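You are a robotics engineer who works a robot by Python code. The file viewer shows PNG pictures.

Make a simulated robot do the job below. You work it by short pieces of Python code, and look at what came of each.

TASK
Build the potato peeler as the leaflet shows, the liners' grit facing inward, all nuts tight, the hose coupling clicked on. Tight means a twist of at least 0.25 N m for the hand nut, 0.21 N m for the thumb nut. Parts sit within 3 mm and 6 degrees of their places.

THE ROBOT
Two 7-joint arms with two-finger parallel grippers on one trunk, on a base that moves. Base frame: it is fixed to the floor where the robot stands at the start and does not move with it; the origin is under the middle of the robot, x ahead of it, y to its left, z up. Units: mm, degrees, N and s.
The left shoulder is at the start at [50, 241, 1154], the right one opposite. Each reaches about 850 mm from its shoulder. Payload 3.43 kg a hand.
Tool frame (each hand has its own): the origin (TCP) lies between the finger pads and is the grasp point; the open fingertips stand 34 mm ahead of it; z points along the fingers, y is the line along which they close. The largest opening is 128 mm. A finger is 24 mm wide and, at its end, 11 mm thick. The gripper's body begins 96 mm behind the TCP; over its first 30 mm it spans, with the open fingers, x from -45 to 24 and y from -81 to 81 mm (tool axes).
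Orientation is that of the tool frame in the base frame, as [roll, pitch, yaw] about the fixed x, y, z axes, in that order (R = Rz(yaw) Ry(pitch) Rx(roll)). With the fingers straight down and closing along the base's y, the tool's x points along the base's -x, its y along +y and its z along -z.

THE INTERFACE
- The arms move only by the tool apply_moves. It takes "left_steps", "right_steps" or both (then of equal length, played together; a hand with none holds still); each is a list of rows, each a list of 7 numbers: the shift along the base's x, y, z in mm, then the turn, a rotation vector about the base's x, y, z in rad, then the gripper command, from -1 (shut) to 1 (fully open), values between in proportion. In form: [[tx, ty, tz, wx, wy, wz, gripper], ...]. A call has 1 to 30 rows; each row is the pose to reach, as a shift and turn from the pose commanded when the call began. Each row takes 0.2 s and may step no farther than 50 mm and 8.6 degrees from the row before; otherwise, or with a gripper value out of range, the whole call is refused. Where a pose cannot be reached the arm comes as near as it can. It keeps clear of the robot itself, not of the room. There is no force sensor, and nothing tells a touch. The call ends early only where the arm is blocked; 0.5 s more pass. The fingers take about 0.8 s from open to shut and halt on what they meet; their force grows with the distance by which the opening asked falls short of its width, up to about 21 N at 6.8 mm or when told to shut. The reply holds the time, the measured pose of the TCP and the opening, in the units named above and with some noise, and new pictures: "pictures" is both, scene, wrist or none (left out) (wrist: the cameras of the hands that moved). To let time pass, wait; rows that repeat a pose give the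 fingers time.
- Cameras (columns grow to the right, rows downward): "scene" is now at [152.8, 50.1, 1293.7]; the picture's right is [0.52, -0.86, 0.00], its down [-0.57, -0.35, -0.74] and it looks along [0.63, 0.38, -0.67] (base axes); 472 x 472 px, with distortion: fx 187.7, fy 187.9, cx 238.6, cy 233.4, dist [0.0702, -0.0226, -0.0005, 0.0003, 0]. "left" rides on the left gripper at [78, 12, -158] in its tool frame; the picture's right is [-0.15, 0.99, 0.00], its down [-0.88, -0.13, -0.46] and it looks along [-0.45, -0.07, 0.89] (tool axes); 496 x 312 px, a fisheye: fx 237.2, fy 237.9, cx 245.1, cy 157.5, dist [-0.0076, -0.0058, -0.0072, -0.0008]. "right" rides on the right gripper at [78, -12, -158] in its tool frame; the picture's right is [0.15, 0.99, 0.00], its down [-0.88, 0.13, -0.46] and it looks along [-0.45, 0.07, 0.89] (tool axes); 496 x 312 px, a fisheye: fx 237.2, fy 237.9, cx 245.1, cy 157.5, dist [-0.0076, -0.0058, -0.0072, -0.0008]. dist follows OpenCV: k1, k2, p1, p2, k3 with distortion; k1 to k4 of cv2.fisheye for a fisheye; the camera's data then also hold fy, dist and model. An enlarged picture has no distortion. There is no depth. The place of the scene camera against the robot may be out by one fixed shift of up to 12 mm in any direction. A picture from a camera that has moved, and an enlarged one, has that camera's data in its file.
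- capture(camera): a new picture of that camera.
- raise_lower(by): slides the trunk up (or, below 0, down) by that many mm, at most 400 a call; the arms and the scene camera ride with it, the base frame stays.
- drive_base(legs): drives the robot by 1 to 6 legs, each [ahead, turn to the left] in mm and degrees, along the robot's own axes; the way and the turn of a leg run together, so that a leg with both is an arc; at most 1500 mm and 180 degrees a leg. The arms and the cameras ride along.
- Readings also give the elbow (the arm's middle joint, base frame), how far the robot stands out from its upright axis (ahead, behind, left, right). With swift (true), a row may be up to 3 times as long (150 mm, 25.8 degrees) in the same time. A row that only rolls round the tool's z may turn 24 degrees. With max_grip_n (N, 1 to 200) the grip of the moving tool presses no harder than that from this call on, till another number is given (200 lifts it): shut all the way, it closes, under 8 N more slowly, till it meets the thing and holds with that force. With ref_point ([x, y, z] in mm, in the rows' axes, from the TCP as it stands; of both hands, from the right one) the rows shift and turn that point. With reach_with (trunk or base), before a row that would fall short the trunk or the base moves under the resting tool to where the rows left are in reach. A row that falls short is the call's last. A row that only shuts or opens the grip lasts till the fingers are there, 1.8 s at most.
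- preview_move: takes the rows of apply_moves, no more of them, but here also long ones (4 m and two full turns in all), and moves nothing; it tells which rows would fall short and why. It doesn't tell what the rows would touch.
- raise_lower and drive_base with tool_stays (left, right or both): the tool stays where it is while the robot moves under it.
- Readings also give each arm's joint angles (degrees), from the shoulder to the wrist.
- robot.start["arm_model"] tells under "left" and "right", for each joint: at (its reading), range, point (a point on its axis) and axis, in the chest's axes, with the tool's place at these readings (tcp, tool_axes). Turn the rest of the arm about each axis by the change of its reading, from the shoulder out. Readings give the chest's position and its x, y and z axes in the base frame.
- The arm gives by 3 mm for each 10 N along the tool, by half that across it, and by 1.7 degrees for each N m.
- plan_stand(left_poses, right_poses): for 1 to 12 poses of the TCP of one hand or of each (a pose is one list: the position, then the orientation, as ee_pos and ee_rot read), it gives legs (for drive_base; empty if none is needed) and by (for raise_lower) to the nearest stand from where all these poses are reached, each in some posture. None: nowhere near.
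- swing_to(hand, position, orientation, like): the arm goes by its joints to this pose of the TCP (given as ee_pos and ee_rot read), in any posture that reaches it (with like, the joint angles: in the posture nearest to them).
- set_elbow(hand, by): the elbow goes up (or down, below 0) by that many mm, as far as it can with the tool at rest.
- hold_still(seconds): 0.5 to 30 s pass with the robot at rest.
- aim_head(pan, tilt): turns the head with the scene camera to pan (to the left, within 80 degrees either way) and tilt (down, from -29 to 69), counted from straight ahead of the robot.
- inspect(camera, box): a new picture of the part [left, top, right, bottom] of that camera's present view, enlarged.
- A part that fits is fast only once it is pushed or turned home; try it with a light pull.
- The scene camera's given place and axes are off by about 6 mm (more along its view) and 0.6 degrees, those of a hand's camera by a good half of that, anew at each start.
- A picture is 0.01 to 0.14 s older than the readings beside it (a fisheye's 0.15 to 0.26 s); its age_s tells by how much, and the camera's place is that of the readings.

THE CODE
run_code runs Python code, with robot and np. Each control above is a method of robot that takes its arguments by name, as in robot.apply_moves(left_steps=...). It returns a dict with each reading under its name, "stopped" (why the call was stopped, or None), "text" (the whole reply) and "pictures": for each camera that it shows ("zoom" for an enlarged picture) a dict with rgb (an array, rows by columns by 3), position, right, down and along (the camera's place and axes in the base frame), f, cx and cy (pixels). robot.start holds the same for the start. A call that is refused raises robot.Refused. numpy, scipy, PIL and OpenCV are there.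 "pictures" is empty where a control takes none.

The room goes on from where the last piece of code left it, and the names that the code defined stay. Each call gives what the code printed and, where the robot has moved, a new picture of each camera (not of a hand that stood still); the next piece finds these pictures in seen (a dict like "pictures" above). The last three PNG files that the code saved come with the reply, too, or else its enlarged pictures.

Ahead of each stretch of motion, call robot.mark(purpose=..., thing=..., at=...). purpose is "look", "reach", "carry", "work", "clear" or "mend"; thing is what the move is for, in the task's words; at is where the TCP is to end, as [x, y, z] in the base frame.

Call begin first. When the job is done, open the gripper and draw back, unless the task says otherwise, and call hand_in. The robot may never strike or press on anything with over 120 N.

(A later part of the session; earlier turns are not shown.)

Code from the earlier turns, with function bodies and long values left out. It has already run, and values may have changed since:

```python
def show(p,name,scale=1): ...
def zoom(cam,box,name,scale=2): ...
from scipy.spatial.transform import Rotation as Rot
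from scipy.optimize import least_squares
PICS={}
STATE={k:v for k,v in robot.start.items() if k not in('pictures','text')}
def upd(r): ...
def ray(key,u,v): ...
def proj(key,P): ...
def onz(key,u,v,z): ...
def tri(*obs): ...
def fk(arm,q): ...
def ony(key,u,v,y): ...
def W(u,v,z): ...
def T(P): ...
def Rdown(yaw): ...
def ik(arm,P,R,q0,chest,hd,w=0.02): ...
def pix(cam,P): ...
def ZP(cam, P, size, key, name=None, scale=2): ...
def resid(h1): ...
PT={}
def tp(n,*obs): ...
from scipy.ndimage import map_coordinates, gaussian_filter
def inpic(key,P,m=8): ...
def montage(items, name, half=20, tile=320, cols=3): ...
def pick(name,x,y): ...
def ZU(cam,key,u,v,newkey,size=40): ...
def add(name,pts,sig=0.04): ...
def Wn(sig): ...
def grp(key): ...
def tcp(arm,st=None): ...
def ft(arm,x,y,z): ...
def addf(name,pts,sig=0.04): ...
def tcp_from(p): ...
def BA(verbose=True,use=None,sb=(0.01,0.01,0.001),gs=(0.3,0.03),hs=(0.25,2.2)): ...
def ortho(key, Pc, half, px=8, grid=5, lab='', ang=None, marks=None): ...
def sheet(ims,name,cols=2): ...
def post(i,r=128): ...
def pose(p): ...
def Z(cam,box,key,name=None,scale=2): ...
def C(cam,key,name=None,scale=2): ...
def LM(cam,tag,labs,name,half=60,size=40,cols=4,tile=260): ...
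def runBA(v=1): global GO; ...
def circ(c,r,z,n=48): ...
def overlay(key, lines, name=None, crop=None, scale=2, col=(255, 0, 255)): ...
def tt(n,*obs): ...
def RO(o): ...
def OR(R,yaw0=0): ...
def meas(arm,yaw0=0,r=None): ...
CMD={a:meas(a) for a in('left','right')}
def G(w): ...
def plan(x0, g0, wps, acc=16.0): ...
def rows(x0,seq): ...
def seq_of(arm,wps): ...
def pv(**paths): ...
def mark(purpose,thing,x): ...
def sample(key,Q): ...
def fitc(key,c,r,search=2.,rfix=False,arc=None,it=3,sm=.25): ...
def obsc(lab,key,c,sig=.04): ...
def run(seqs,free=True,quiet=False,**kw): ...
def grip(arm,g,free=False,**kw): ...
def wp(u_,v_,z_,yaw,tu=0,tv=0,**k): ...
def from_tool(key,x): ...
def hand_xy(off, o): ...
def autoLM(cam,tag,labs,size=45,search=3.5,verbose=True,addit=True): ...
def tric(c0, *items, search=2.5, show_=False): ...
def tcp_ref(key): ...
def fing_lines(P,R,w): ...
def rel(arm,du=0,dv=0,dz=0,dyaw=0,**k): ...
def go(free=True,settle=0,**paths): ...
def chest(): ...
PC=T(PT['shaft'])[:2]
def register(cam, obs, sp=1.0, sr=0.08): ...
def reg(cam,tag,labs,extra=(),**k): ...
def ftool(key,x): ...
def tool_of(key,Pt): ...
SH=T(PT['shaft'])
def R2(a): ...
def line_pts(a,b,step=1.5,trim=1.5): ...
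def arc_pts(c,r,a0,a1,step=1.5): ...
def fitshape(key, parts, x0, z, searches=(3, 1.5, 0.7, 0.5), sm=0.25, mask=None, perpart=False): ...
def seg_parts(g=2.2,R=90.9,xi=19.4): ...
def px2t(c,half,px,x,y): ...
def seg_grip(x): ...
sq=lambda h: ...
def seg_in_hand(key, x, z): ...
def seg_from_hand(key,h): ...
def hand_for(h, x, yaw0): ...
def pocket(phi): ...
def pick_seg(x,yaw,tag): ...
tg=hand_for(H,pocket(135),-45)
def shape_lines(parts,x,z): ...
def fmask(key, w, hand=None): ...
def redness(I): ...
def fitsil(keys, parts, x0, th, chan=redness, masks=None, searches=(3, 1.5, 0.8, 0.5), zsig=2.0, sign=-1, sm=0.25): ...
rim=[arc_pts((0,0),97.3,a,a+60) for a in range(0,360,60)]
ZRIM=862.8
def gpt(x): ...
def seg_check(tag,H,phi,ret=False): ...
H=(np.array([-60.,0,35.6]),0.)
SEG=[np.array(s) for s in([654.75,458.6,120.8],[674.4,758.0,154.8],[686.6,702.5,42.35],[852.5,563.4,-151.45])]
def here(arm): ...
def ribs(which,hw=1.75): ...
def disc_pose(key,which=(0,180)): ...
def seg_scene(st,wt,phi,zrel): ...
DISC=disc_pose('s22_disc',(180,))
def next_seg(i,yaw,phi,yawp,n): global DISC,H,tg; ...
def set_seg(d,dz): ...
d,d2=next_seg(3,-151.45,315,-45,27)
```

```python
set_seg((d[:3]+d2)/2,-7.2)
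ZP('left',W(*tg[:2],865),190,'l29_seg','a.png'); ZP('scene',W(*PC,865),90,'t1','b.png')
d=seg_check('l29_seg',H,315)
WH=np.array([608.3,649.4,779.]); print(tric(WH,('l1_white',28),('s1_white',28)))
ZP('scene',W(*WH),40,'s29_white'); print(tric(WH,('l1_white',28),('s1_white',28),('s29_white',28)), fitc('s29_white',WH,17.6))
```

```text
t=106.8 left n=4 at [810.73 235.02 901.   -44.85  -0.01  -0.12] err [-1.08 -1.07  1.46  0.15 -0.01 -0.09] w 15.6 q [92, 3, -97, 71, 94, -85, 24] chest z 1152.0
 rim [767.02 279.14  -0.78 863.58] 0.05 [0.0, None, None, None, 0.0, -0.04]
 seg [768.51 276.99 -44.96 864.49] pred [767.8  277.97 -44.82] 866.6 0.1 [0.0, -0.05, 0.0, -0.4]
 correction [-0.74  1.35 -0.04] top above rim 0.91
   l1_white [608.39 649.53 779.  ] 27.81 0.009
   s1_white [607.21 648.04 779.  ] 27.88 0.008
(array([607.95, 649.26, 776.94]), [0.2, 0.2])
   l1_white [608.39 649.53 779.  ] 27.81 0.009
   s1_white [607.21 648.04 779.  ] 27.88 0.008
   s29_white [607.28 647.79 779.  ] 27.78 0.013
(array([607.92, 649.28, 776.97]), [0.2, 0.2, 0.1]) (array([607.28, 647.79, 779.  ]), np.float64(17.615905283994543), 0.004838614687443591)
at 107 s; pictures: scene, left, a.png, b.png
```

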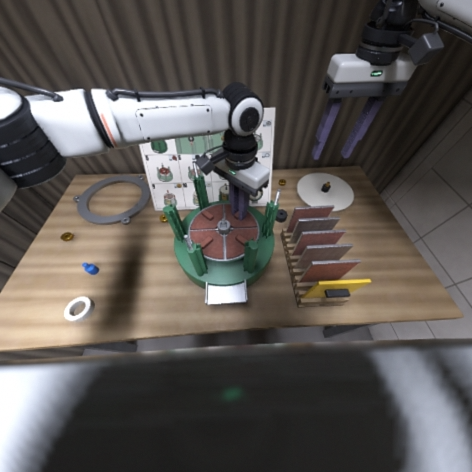

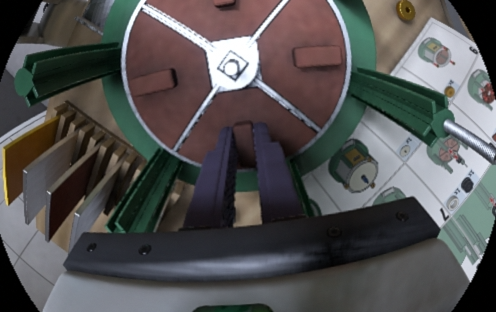

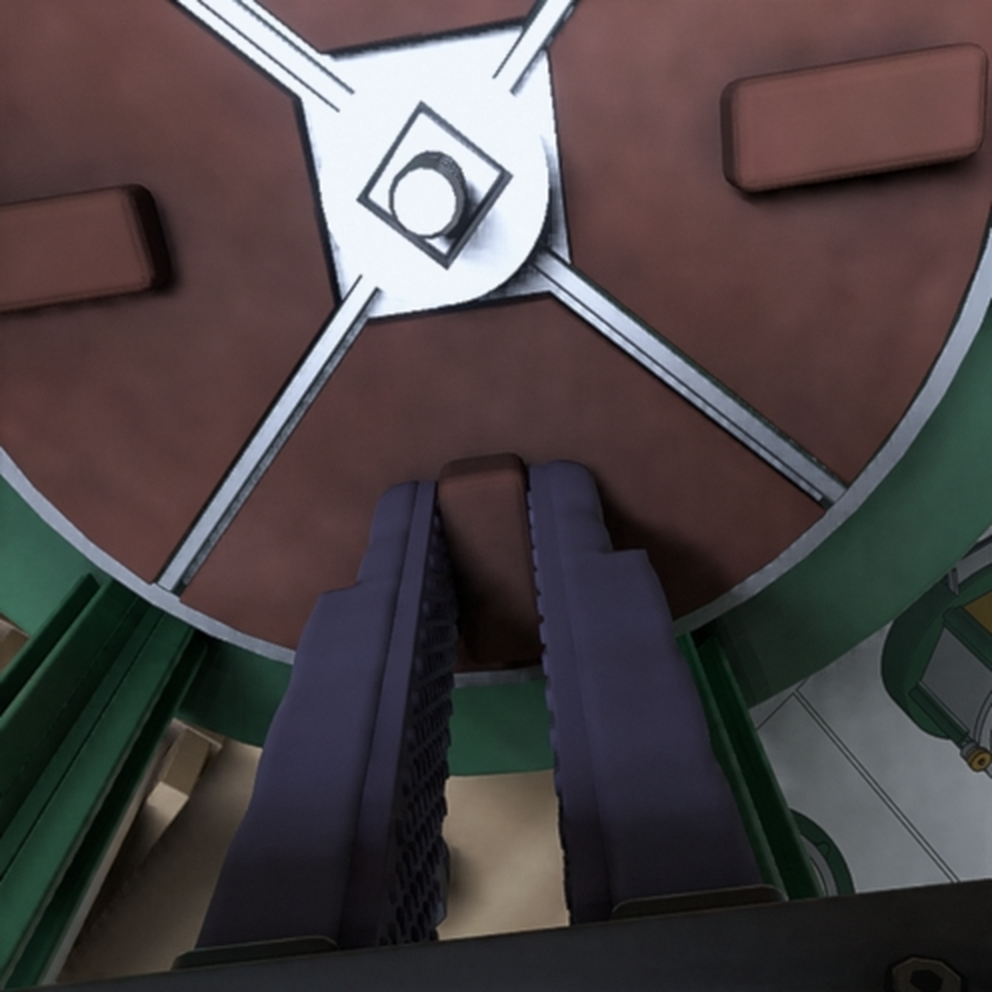

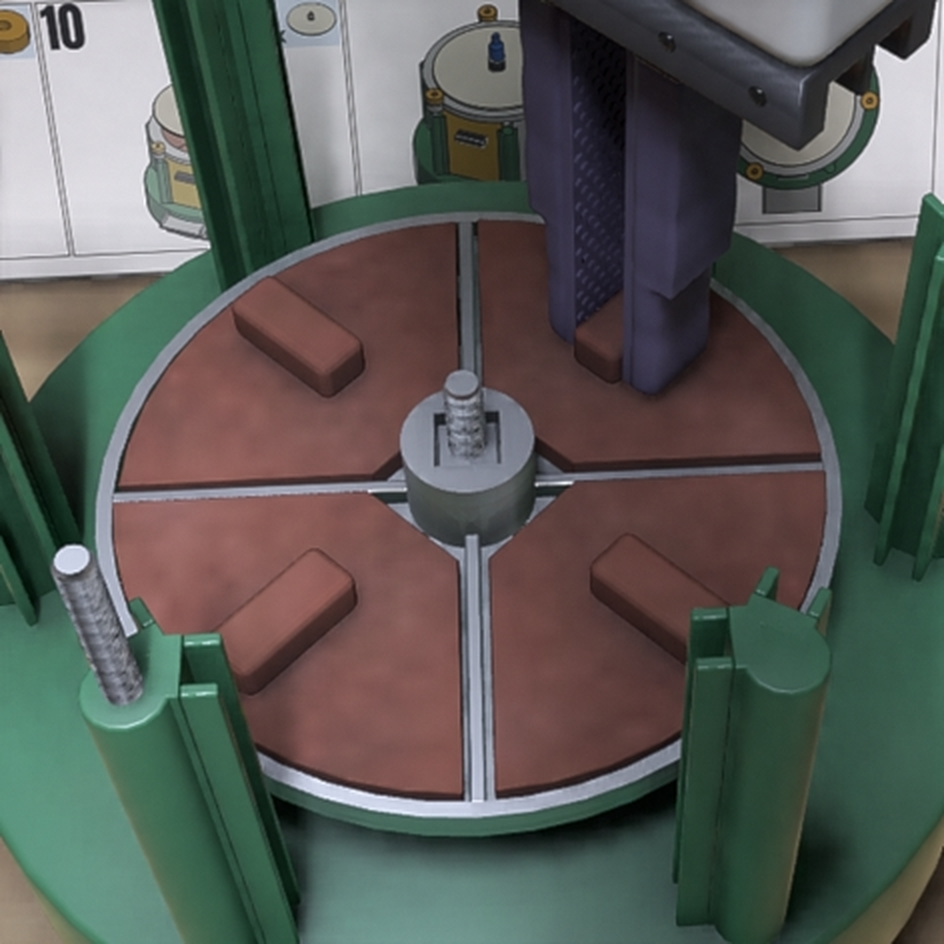

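```python
WH=np.array([607.9,649.3,777.]); c=here('left')
mark('clear','segment',[c[0],c[1],1050]); grip('left',G(34),quiet=True)
mark('reach','white clamp ring',[WH[0],WH[1],798])
go(left=[wp(c[0],c[1],1078,c[3],r=60),wp(WH[0],WH[1],1040,-10,g=G(76),r=110),wp(WH[0],WH[1],798,-10,v=40)])
ZP('scene',W(*PC,865),90,'s30_disc','c.png')
grip('left',-1); ZP('left',W(*WH),100,'l30_w')
c,r_,e=fitc('l30_w',WH,17.7,3); offL=tool_of('l30_w',c); print(c,r_,e,offL)
assert 50<STATE['left_width']<58
ZP('scene',W(*PC,881),40,'s30_hub'); hub,rh,e=fitc('s30_hub',[*PC,881],17); print('hub',hub,rh,e)
tg=np.array([767.5,279.8])-hand_xy(offL,[0,0,0])[:2]; zh=881+3+17.5+offL[2]
mark('carry','white clamp ring',[*tg,zh])
go(settle=2,left=[wp(WH[0],WH[1],1060,-10,r=120),wp(*tg,1075,0,r=50),wp(*tg,zh,0,v=32)])
ZP('left',W(*PC,900),100,'l31_w','a.png'); ZP('scene',W(*PC,895),50,'s31_w','b.png')
```

```text
t=112.6 left n=23 at [606.46 648.84 796.41  -9.9   -0.11   0.25] err [-1.44 -0.46 -1.59  0.1  -0.11  0.25] w 76.4 q [80, 91, -108, 130, 72, -69, 33] chest z 1153.0
t=113.7 left n=1 at [606.4  648.94 796.32  -9.89  -0.12   0.19] err [-0.78 -0.13 -0.89  0.06 -0.06  0.07] w 55.1 q [80, 91, -108, 130, 72, -69, 33] chest z 1153.0
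[607.36 648.44 777.  ] 17.628357772734823 0.00868165698420113 [-0.92 -0.12 18.73]
hub [767.93 279.91 881.  ] 17.007876443700372 0.002887267768741323
t=118.4 left n=23 at [766.99 278.89 921.22   0.18   0.19  -0.2 ] err [ 0.41 -1.03  0.99  0.18  0.19 -0.2 ] w 55.1 q [97, 14, -98, 90, 97, -84, 77] chest z 1153.2
at 118 s; pictures: scene, left, c.png, a.png, b.png
```

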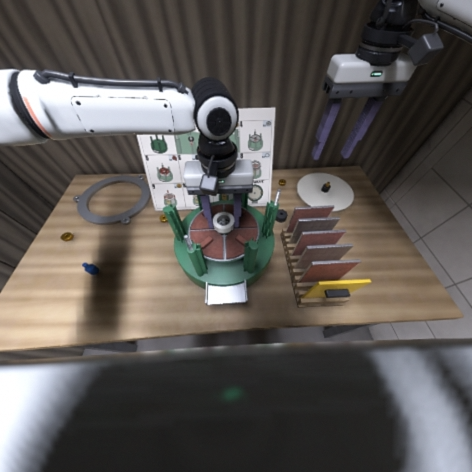

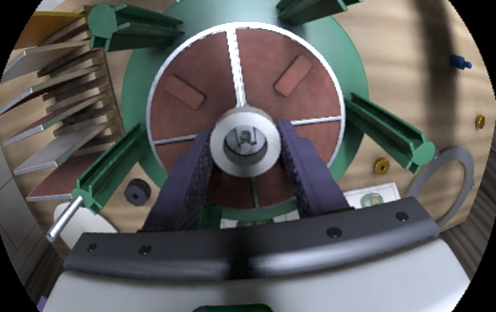

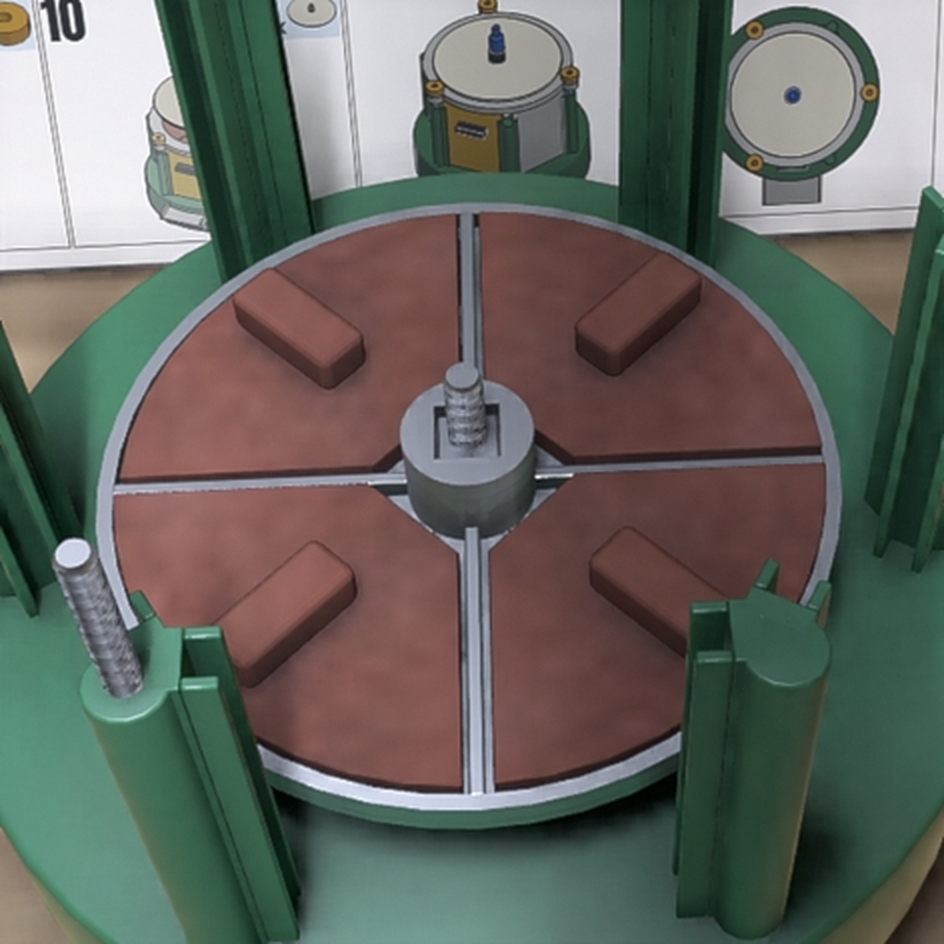

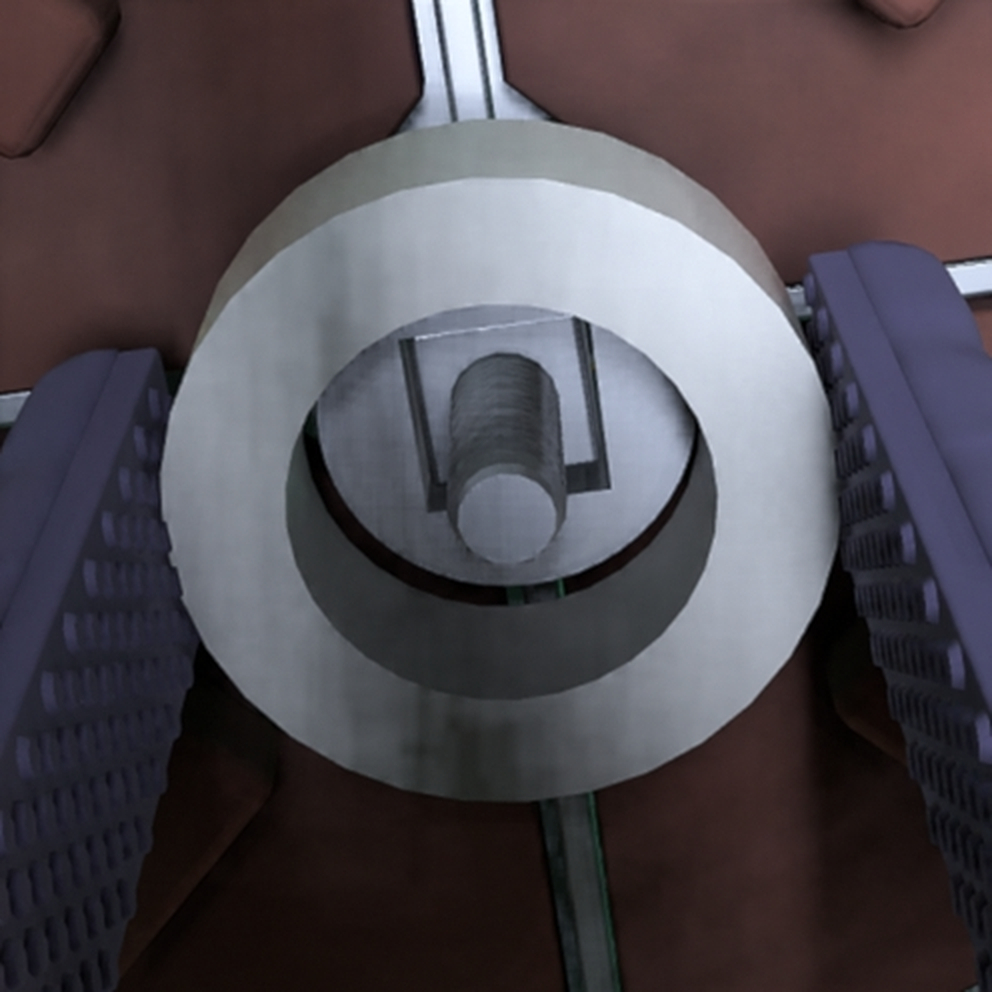

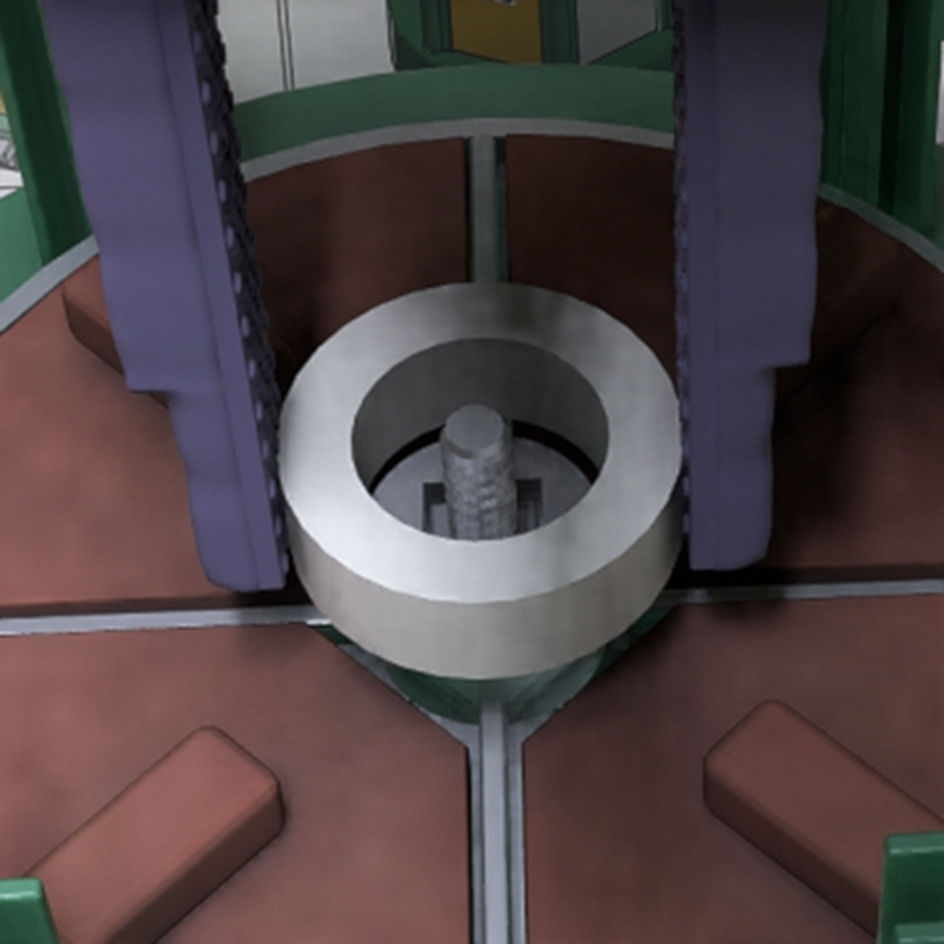

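```python
s0=ftool('l31_w',offL); cs,_,_=fitc('l31_w',SH,3.95,3); c,r_,e=fitc('l31_w',s0,17.63,2); ch_,rh,e2=fitc('l31_w',[cs[0],cs[1],881],17,1.,arc=[(-70,70)],rfix=True)
print('wrist: stud',cs,'ring',c,r_,'hub',ch_,rh)
cs2,_,_=fitc('s31_w',SH,3.95,2)
for z in(900.5,901.5,902.5): print('scene: stud',cs2,'ring',fitc('s31_w',[*PC,z],17.63,2.5))
print(fitc('s31_w',[*PC,881],17,1.,arc=[(-45,-20),(20,45)],rfix=True))
```

```text
wrist: stud [767.7  279.98 904.14] ring [767.39 279.58 903.02] 17.68605151525436 hub [768.17 280.21 881.  ] 17
scene: stud [767.63 279.78 904.14] ring (array([768.8 , 279.18, 900.5 ]), np.float64(17.756411081152034), 0.04557584291465219)
scene: stud [767.63 279.78 904.14] ring (array([768.  , 279.13, 901.5 ]), np.float64(17.71114416063771), 0.04338597571084854)
scene: stud [767.63 279.78 904.14] ring (array([767.2 , 279.08, 902.5 ]), np.float64(17.663978818226397), 0.04347468588647242)
(array([768.04, 279.98, 881.  ]), 17, 0.0015306411887342482)
at 118 s; pictures: none, as the robot has not moved
```

```python
def lower(arm,d,dz,fr=(.05,.3,.65,.9,1,1),g=-1.,**k):
    return run({arm:[(CMD[arm]+[d[0],d[1],dz*f,d[2] if len(d)>2 else 0,0,0],g) for f in fr]},free=False,**k)
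mark('carry','white clamp ring',[*PC,900])
lower('left',[.45,.7],-20.3)
ZP('left',W(*PC,880),100,'l32_w','a.png'); ZP('scene',W(*PC,880),50,'s32_w','b.png')
for z in(881,882,883): print(fitc('s32_w',[*PC,z],28,2.5,arc=[(100,260)]))
```

```text
t=119.7 left n=6 at [767.1  279.52 904.89   0.07   0.07  -0.56] err [-0.14 -0.59  4.46 -0.01 -0.03 -0.46] w 55.1 q [96, 14, -100, 91, 96, -81, 77] chest z 1152.2
(array([766.43, 279.72, 881.  ]), np.float64(29.191385124374012), 0.28177107576634686)
(array([764.46, 278.62, 882.  ]), np.float64(27.7673118322324), 0.20239512931856157)
(array([765.61, 282.29, 883.  ]), np.float64(27.787081629600912), 0.1724620368759029)
at 120 s; pictures: scene, left, a.png, b.png
```

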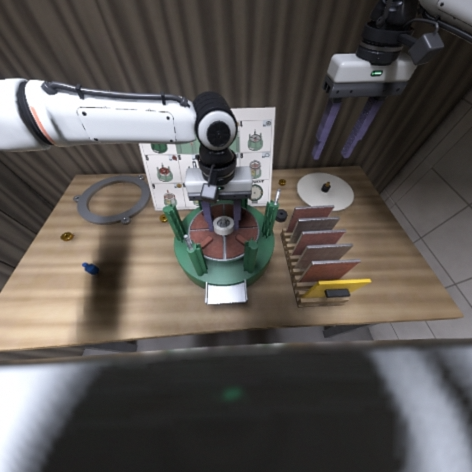

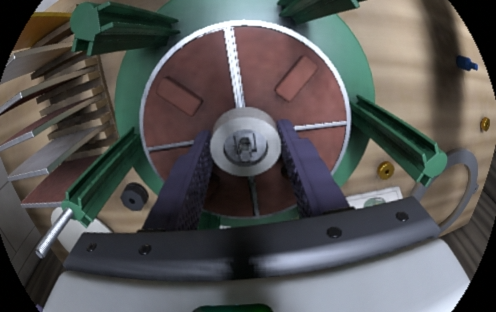

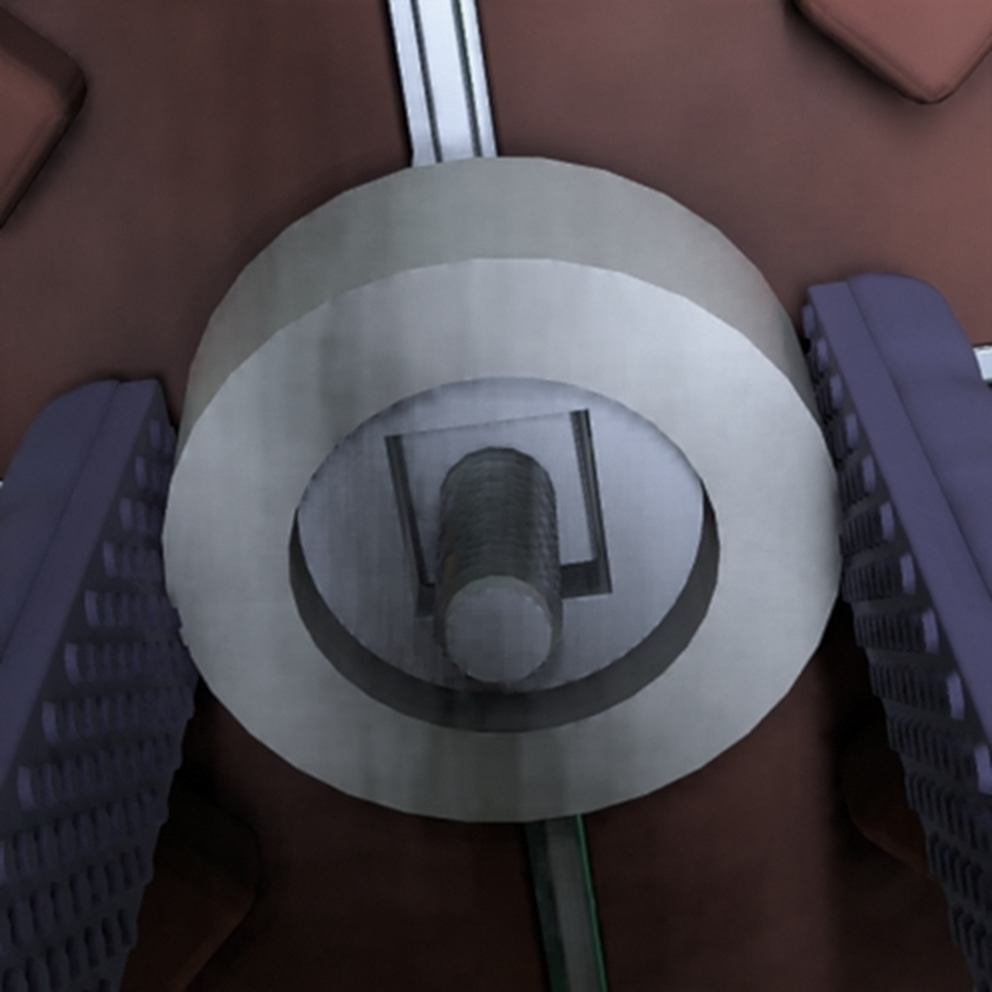

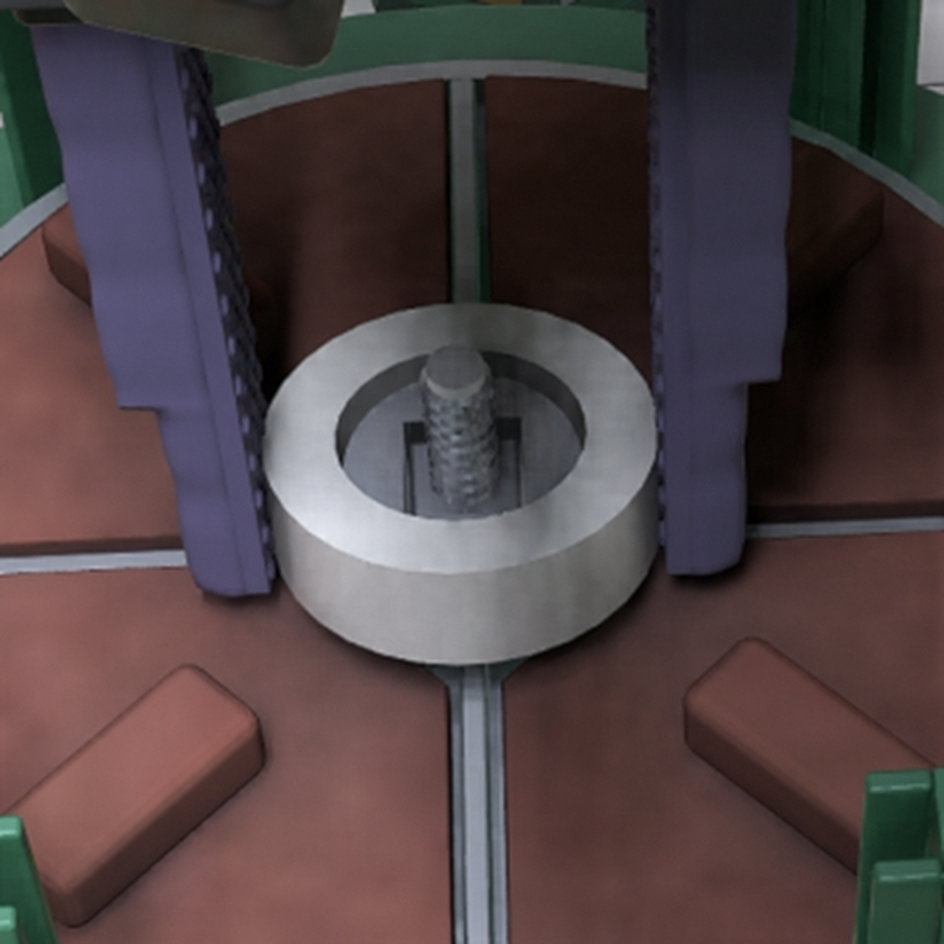

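```python
def ring_pts(c,r,tilt,n=90):
    a=np.linspace(0,2*np.pi,n,endpoint=False); Rm=Rot.from_rotvec(np.radians([tilt[0],tilt[1],0])).as_matrix(); N=np.stack([np.cos(a),np.sin(a),0*a],1)@Rm.T
    return np.array(c)+r*N,N
def fit3(keys,radii,x0,searches=(2,1,.6,.4),masks=None,pri=None):
    x=np.array(x0,float)
    for s in searches:
        D=[]
        for j,key in enumerate(keys):
            for r in radii:
                Q,N=ring_pts(x[:3],r,x[3:]); t=np.arange(-s-.6,s+.601,.05); I=sample(key,Q[:,None]+N[:,None]*t[None,:,None])
                g=np.linalg.norm(np.gradient(gaussian_filter(I,(0,5,0)),axis=1),axis=2); g[:,np.abs(t)>s]=0; e=t[g.argmax(1)]; w=np.minimum(g.max(1)/np.median(g.max(1)),1)
                if masks: w=w*masks[j](Q[:,:2],Q[:,2])
                E=Q+N*e[:,None]; c=T(pose(PICS[key])[0]); D.append((c,E-c,r,w))
        def f(y):
            n=Rot.from_rotvec(np.radians([y[3],y[4],0])).as_matrix()[:,2]; res=[]
            for c,d,r,w in D:
                X=c+d*(((y[:3]-c)@n)/(d@n))[:,None]; res.append(w*(np.linalg.norm(X-y[:3],axis=1)-r))
            return np.concatenate(res)
        sol=least_squares(f,x,loss='cauchy',f_scale=max(.1,s*.15)); x=sol.x
    return x,float(np.median(np.abs(sol.fun)))
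cs,_,_=fitc('l32_w',SH,3.95,3); register('left',[(PT['shaft'],'l32_w',*proj('l32_w',W(*cs))[0])])
p0,e=tri(('l32_w',504,547),('s32_w',461,436)); print(T(p0),e)
x,e=fit3(['l32_w','s32_w'],[28,17.65],[*T(p0),0,9]); print(x,e); print(ftool('l32_w',[0,0,0]),ftool('l32_w',offL),here('left'))
overlay('l32_w',[ring_pts(x[:3],r,x[3:])[0] for r in(28,17.65)],'a.png')
x1,e=fit3(['l31_w','s31_w'],[28,17.65],[767.5,279.4,902,0,0]); print(x1,e)
```

```text
reg ('left', 119.7) [-0. -0. -0.] [ 0.09 -0.04  0.04] res [0.02]
[769.05 279.87 886.8 ] [0.0, 0.0]
[771.66 279.95 884.49  -0.09   8.41] 0.08920899441020635
[767.22 279.78 905.53] [768.31 279.7  886.81] [767.24 280.11 900.43   0.09   0.09  -0.1 ]
[768.19 279.21 901.24   0.45  -0.3 ] 0.06423750583837848
at 120 s; pictures: a.png
```

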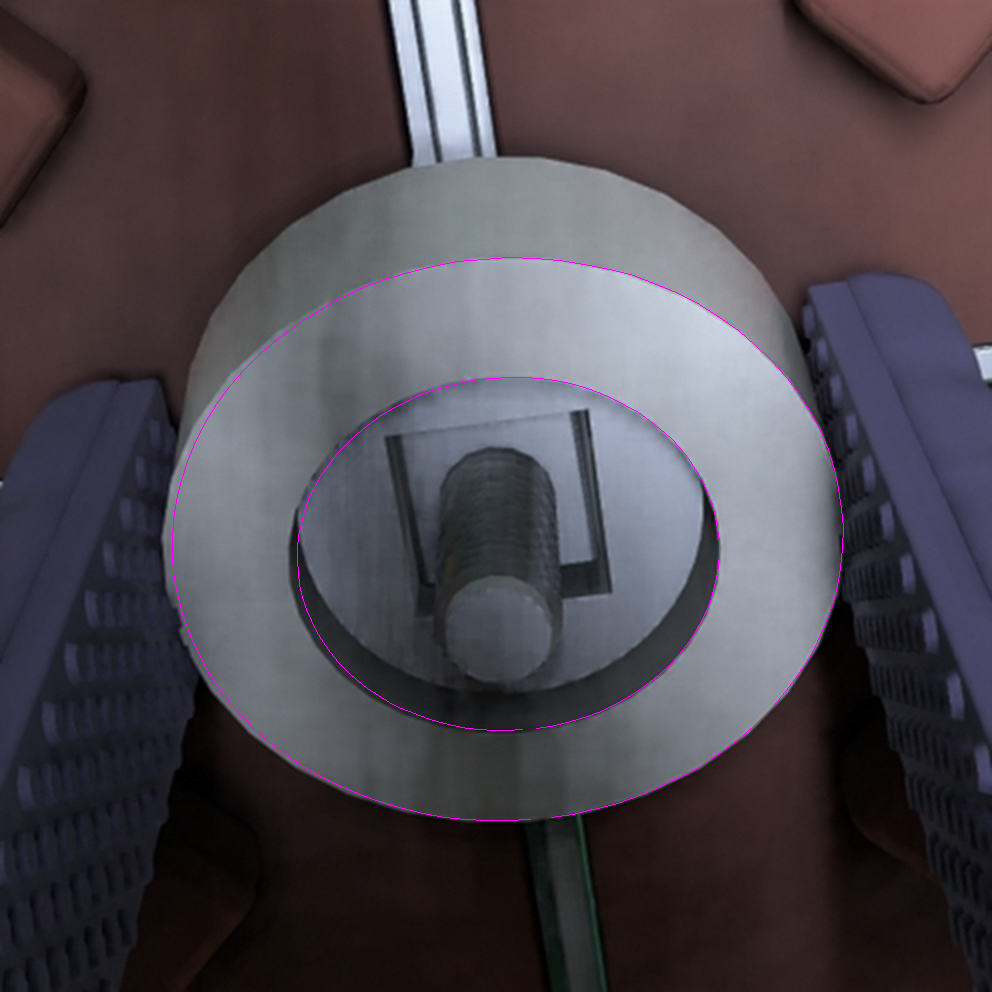

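```python
mark('clear','white clamp ring',[*PC,905])
run({'left':[(CMD['left']+[0,0,3.5,0,0,0],-1.)]},free=False,quiet=True)
grip('left',G(70))
ZP('left',W(*PC,880),100,'l33_w','a.png'); ZP('scene',W(*PC,880),50,'s33_w','b.png')
print(fit3(['s33_w'],[28,17.65],[767.8,279.8,882,0,0]))
```

```text
t=120.9 left n=1 at [767.46 279.82 903.44   0.1    0.03  -0.03] err [ 0.23 -0.29 -0.49  0.01 -0.06  0.07] w 70.2 q [96, 14, -100, 90, 96, -82, 77] chest z 1152.6
(array([767.11, 279.82, 882.33,   0.05,   0.05]), 0.05005986580889754)
at 121 s; pictures: scene, left, a.png, b.png
```

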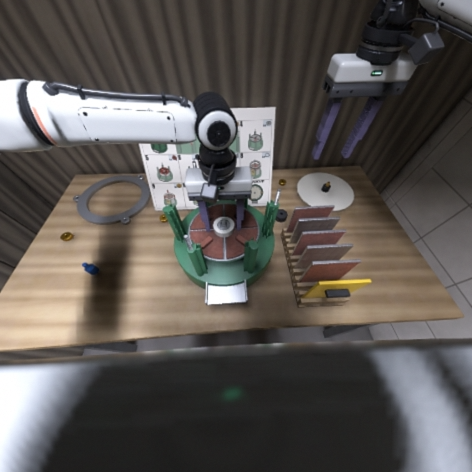

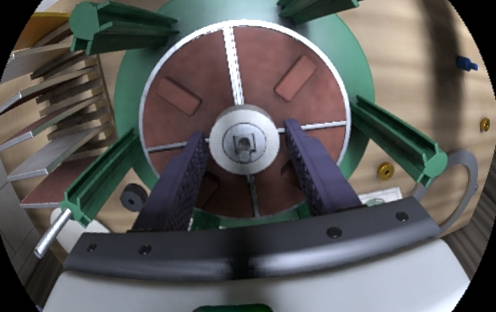

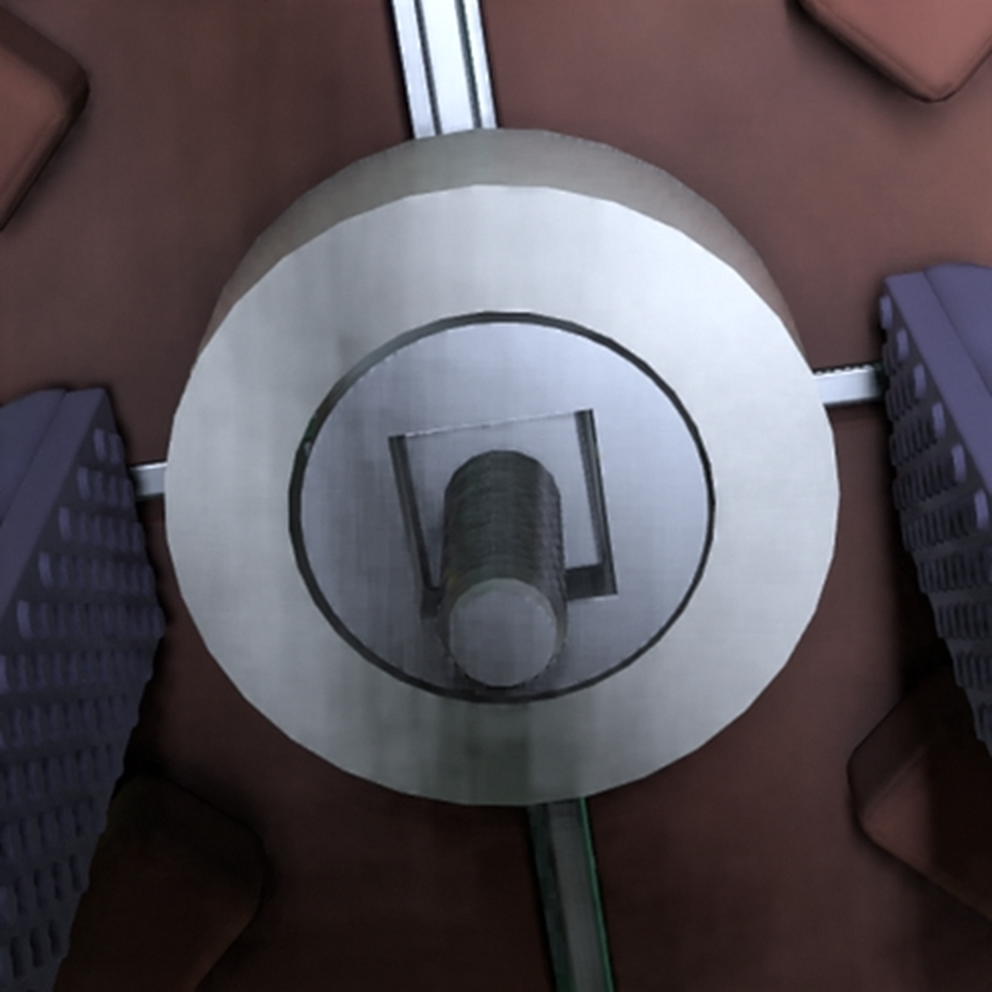

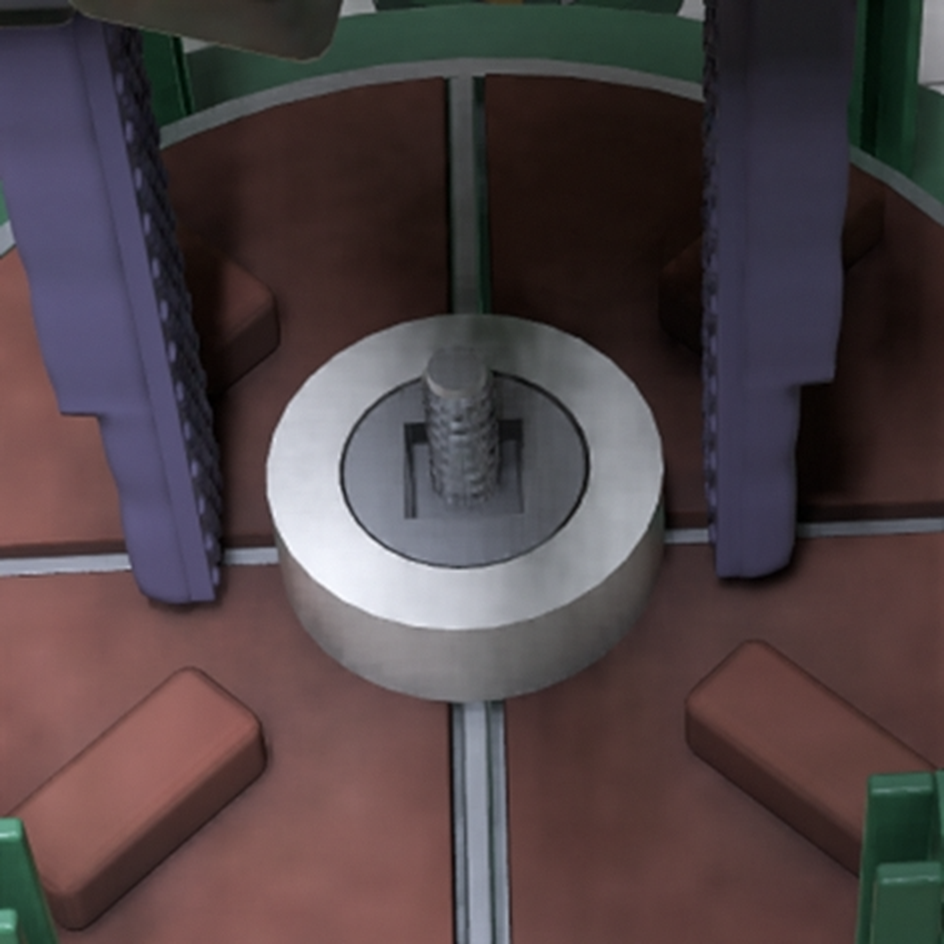

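```python
HN=T(PT['hnut']); ZP('right',PT['hnut'],50,'r34_hn')
def poly(n,af,a0=0):
    R_=af/2/np.cos(np.pi/n); V=[R_*np.array([np.cos(a),np.sin(a)]) for a in np.radians(a0+(np.arange(n+1)-.5)*360/n)]
    return [line_pts(V[i],V[i+1],.6,1.) for i in range(n)]
print(HN,fitshape('r34_hn',poly(8,41),[*HN[:2],0],HN[2],searches=(2.5,1.5,.7)),fitc('r34_hn',HN,5.6,3))
ortho('r34_hn',HN,30,10).save('a.png')
pL=[wp(767.3,280,1078,0,r=70),wp(775,560,1060,-60)]
pR=[wp(HN[0],HN[1],960,0,g=G(62),r=50),wp(HN[0],HN[1],801,0,v=36)]
pv(left=pL,right=pR)
```

```text
[883.01  80.59 779.05] (array([883.45,  81.36,  -0.73]), 0.2961224807731127, [-0.25, -0.04, -0.49, -0.52, -0.89, -0.5, -0.13, 0.06]) (array([883.79,  80.8 , 779.05]), np.float64(5.875544575843076), 0.05016286138863895)
15 rows: every row is in reach
at 121 s; pictures: scene, a.png
```

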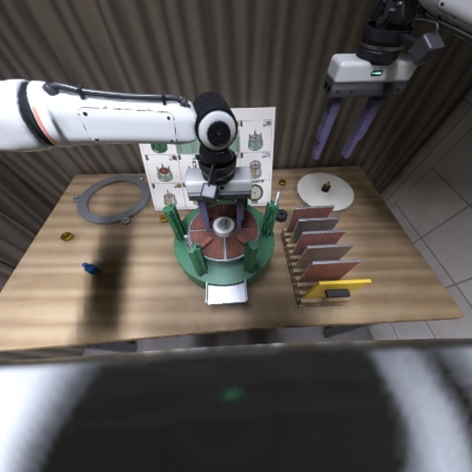

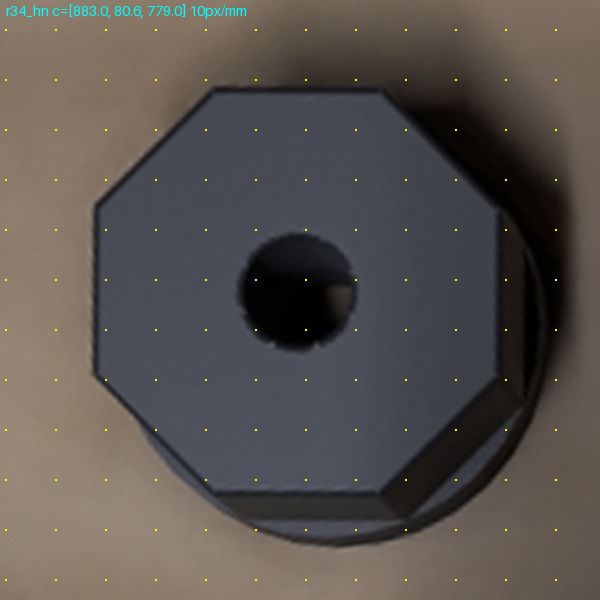

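```python
HN=np.array([883.5,80.8,779.])
mark('reach','hand nut',[HN[0],HN[1],802])
go(left=pL,right=[wp(HN[0],HN[1],960,0,g=G(62),r=50),wp(HN[0],HN[1],802,0,v=36)])
grip('right',-1); ZP('right',W(*HN),80,'r35_hn','c.png')
dz=tcp_ref('r35_hn')[0][2]-here('right')[2]
c,r_,e=fitc('r35_hn',HN+[0,0,dz],5.8,3); offR=tool_of('r35_hn',c); print(c,r_,e,offR)
print(fitsil(['r35_hn'],poly(8,40.3),[*c[:2],0,c[2]],0,chan=lambda I:I,sign=0,searches=(1.2,.6),masks=[fmask('r35_hn',40)]))
assert 37<STATE['right_width']<43
tg=PC-hand_xy(offR,[60,0,0])[:2]; zh=904.2+3+19.5+offR[2]
path=[wp(HN[0],HN[1],1078,0,r=70),wp(*tg,1082,50,r=45),wp(*tg,zh,60,v=32)]
pv(right=path)
```

```text
t=124.3 left n=15 at [ 774.41  558.67 1059.4   -60.37    0.11   -0.02] err [-0.59 -1.33 -0.6  -0.37  0.11 -0.02] w 70.2 q [104, 55, -84, 99, 101, -106, -14] chest z 1154.8
t=124.3 right n=15 at [882.65  81.68 802.19  -0.     0.09  -0.02] err [-0.85  0.88  0.19 -0.    0.09 -0.02] w 61.8 q [82, 26, -100, 66, -91, 75, -140] chest z 1154.8
t=125.5 right n=1 at [882.7   81.82 802.35   0.     0.11  -0.03] err [-0.38  0.58  0.26  0.    0.06 -0.02] w 40.1 q [82, 26, -100, 66, -91, 75, -140] chest z 1154.8
[883.78  82.5  780.01] 5.891383209692295 0.04441473165520207 [-0.58  0.11 23.1 ]
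(array([884.51,  82.62,   0.13, 778.49]), 0.023714010763017768, [-0.01, -0.06, None, 0.01, 0.01, -0.04, None, 0.03])
19 rows: every row is in reach
at 126 s; pictures: scene, right, left, c.png
```

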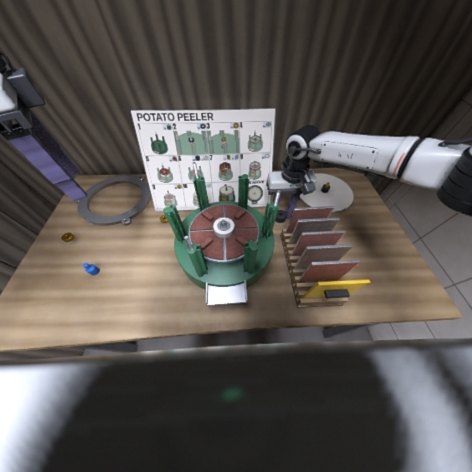

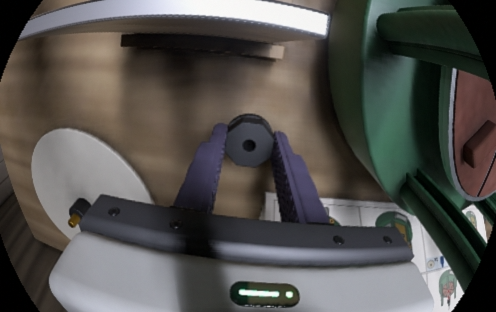

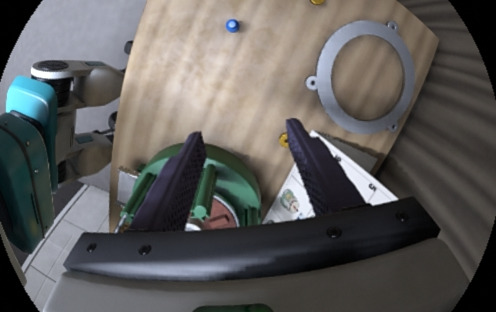

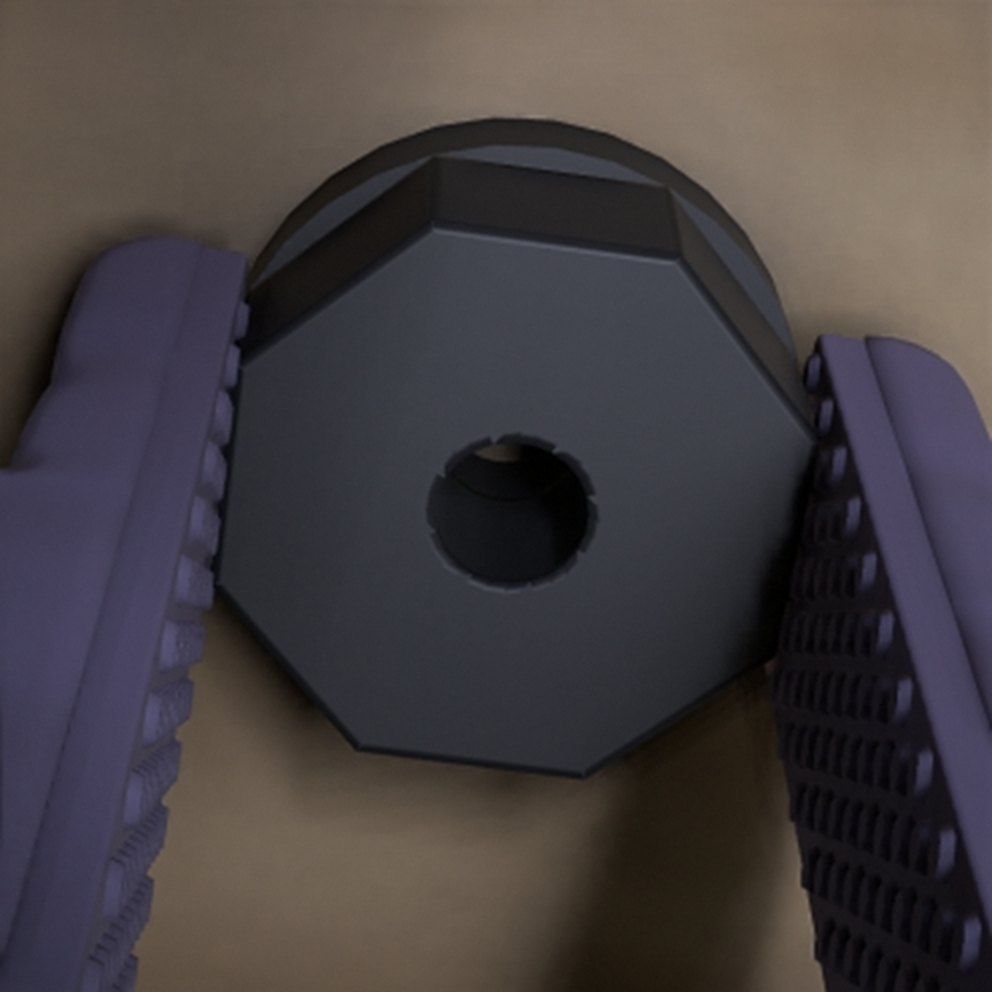

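```python
mark('carry','hand nut',[*tg,zh])
go(settle=2,right=path)
ZP('right',W(*PC,910),110,'r36_hn','a.png'); ZP('scene',W(*PC,905),50,'s36_hn','b.png'); ZP('right',W(*PC,870),240,'r36_disc')
mk=[fmask('r36_disc',40)]
xd,e,pp=fitsil(['r36_disc'],rim,[*DISC[:2],0,ZRIM],0,chan=lambda I:I,sign=0,masks=mk,searches=(2.5,1.5,.8,.5)); print('rim',xd,e,pp)
s0=ftool('r36_hn',offR); print('nut',s0,fitc('r36_hn',s0,5.88,1.5))
print('white',fitc('r36_hn',[*PC,881.5],28,2.5,arc=[(190,290)],rfix=True),fitc('s36_hn',[*PC,881.5],28,2,arc=[(110,250)],rfix=True))
o=reg('right','r36a',['stR','stFL','stB','nutR','nutM','blue']); s0=ftool('r36_hn',offR); print('nut',s0,fitc('r36_hn',s0,5.88,1.5),SH)
print('scene nut',fitc('s36_hn',s0,5.88,2))
```

```text
t=129.8 right n=21 at [768.6  279.63 950.36  60.07   0.02   0.06] err [0.99 0.72 0.56 0.07 0.02 0.06] w 40.1 q [96, 9, -92, 86, -84, 90, -165] chest z 1154.3
rim [768.54 278.98   5.49 863.76] 0.0565318299133734 [0.02, -0.03, 0.01, 0.0, 0.0, 0.01]
nut [768.85 280.14 927.92] (array([768.9 , 280.29, 927.92]), np.float64(6.032405903618944), 0.09270423543698475)
white (array([768.09, 279.64, 881.5 ]), 28, 0.03711828698870702) (array([767.81, 279.81, 881.5 ]), 28, 0.038608012345144764)
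  landmarks ['stFL', 'nutR']
  reg ('right', 129.8) [0.02 0.02 0.04] [-0.54  0.17 -1.12] res [0.13 0.26]
nut [768.26 280.54 926.83] (array([768.31, 280.7 , 926.83]), np.float64(6.033969714722339), 0.08899655799369222) [767.81 279.46 904.14]
scene nut (array([769.16, 279.43, 926.83]), np.float64(5.056114612150712), 0.14666431811180736)
at 130 s; pictures: scene, right, a.png, b.png
```

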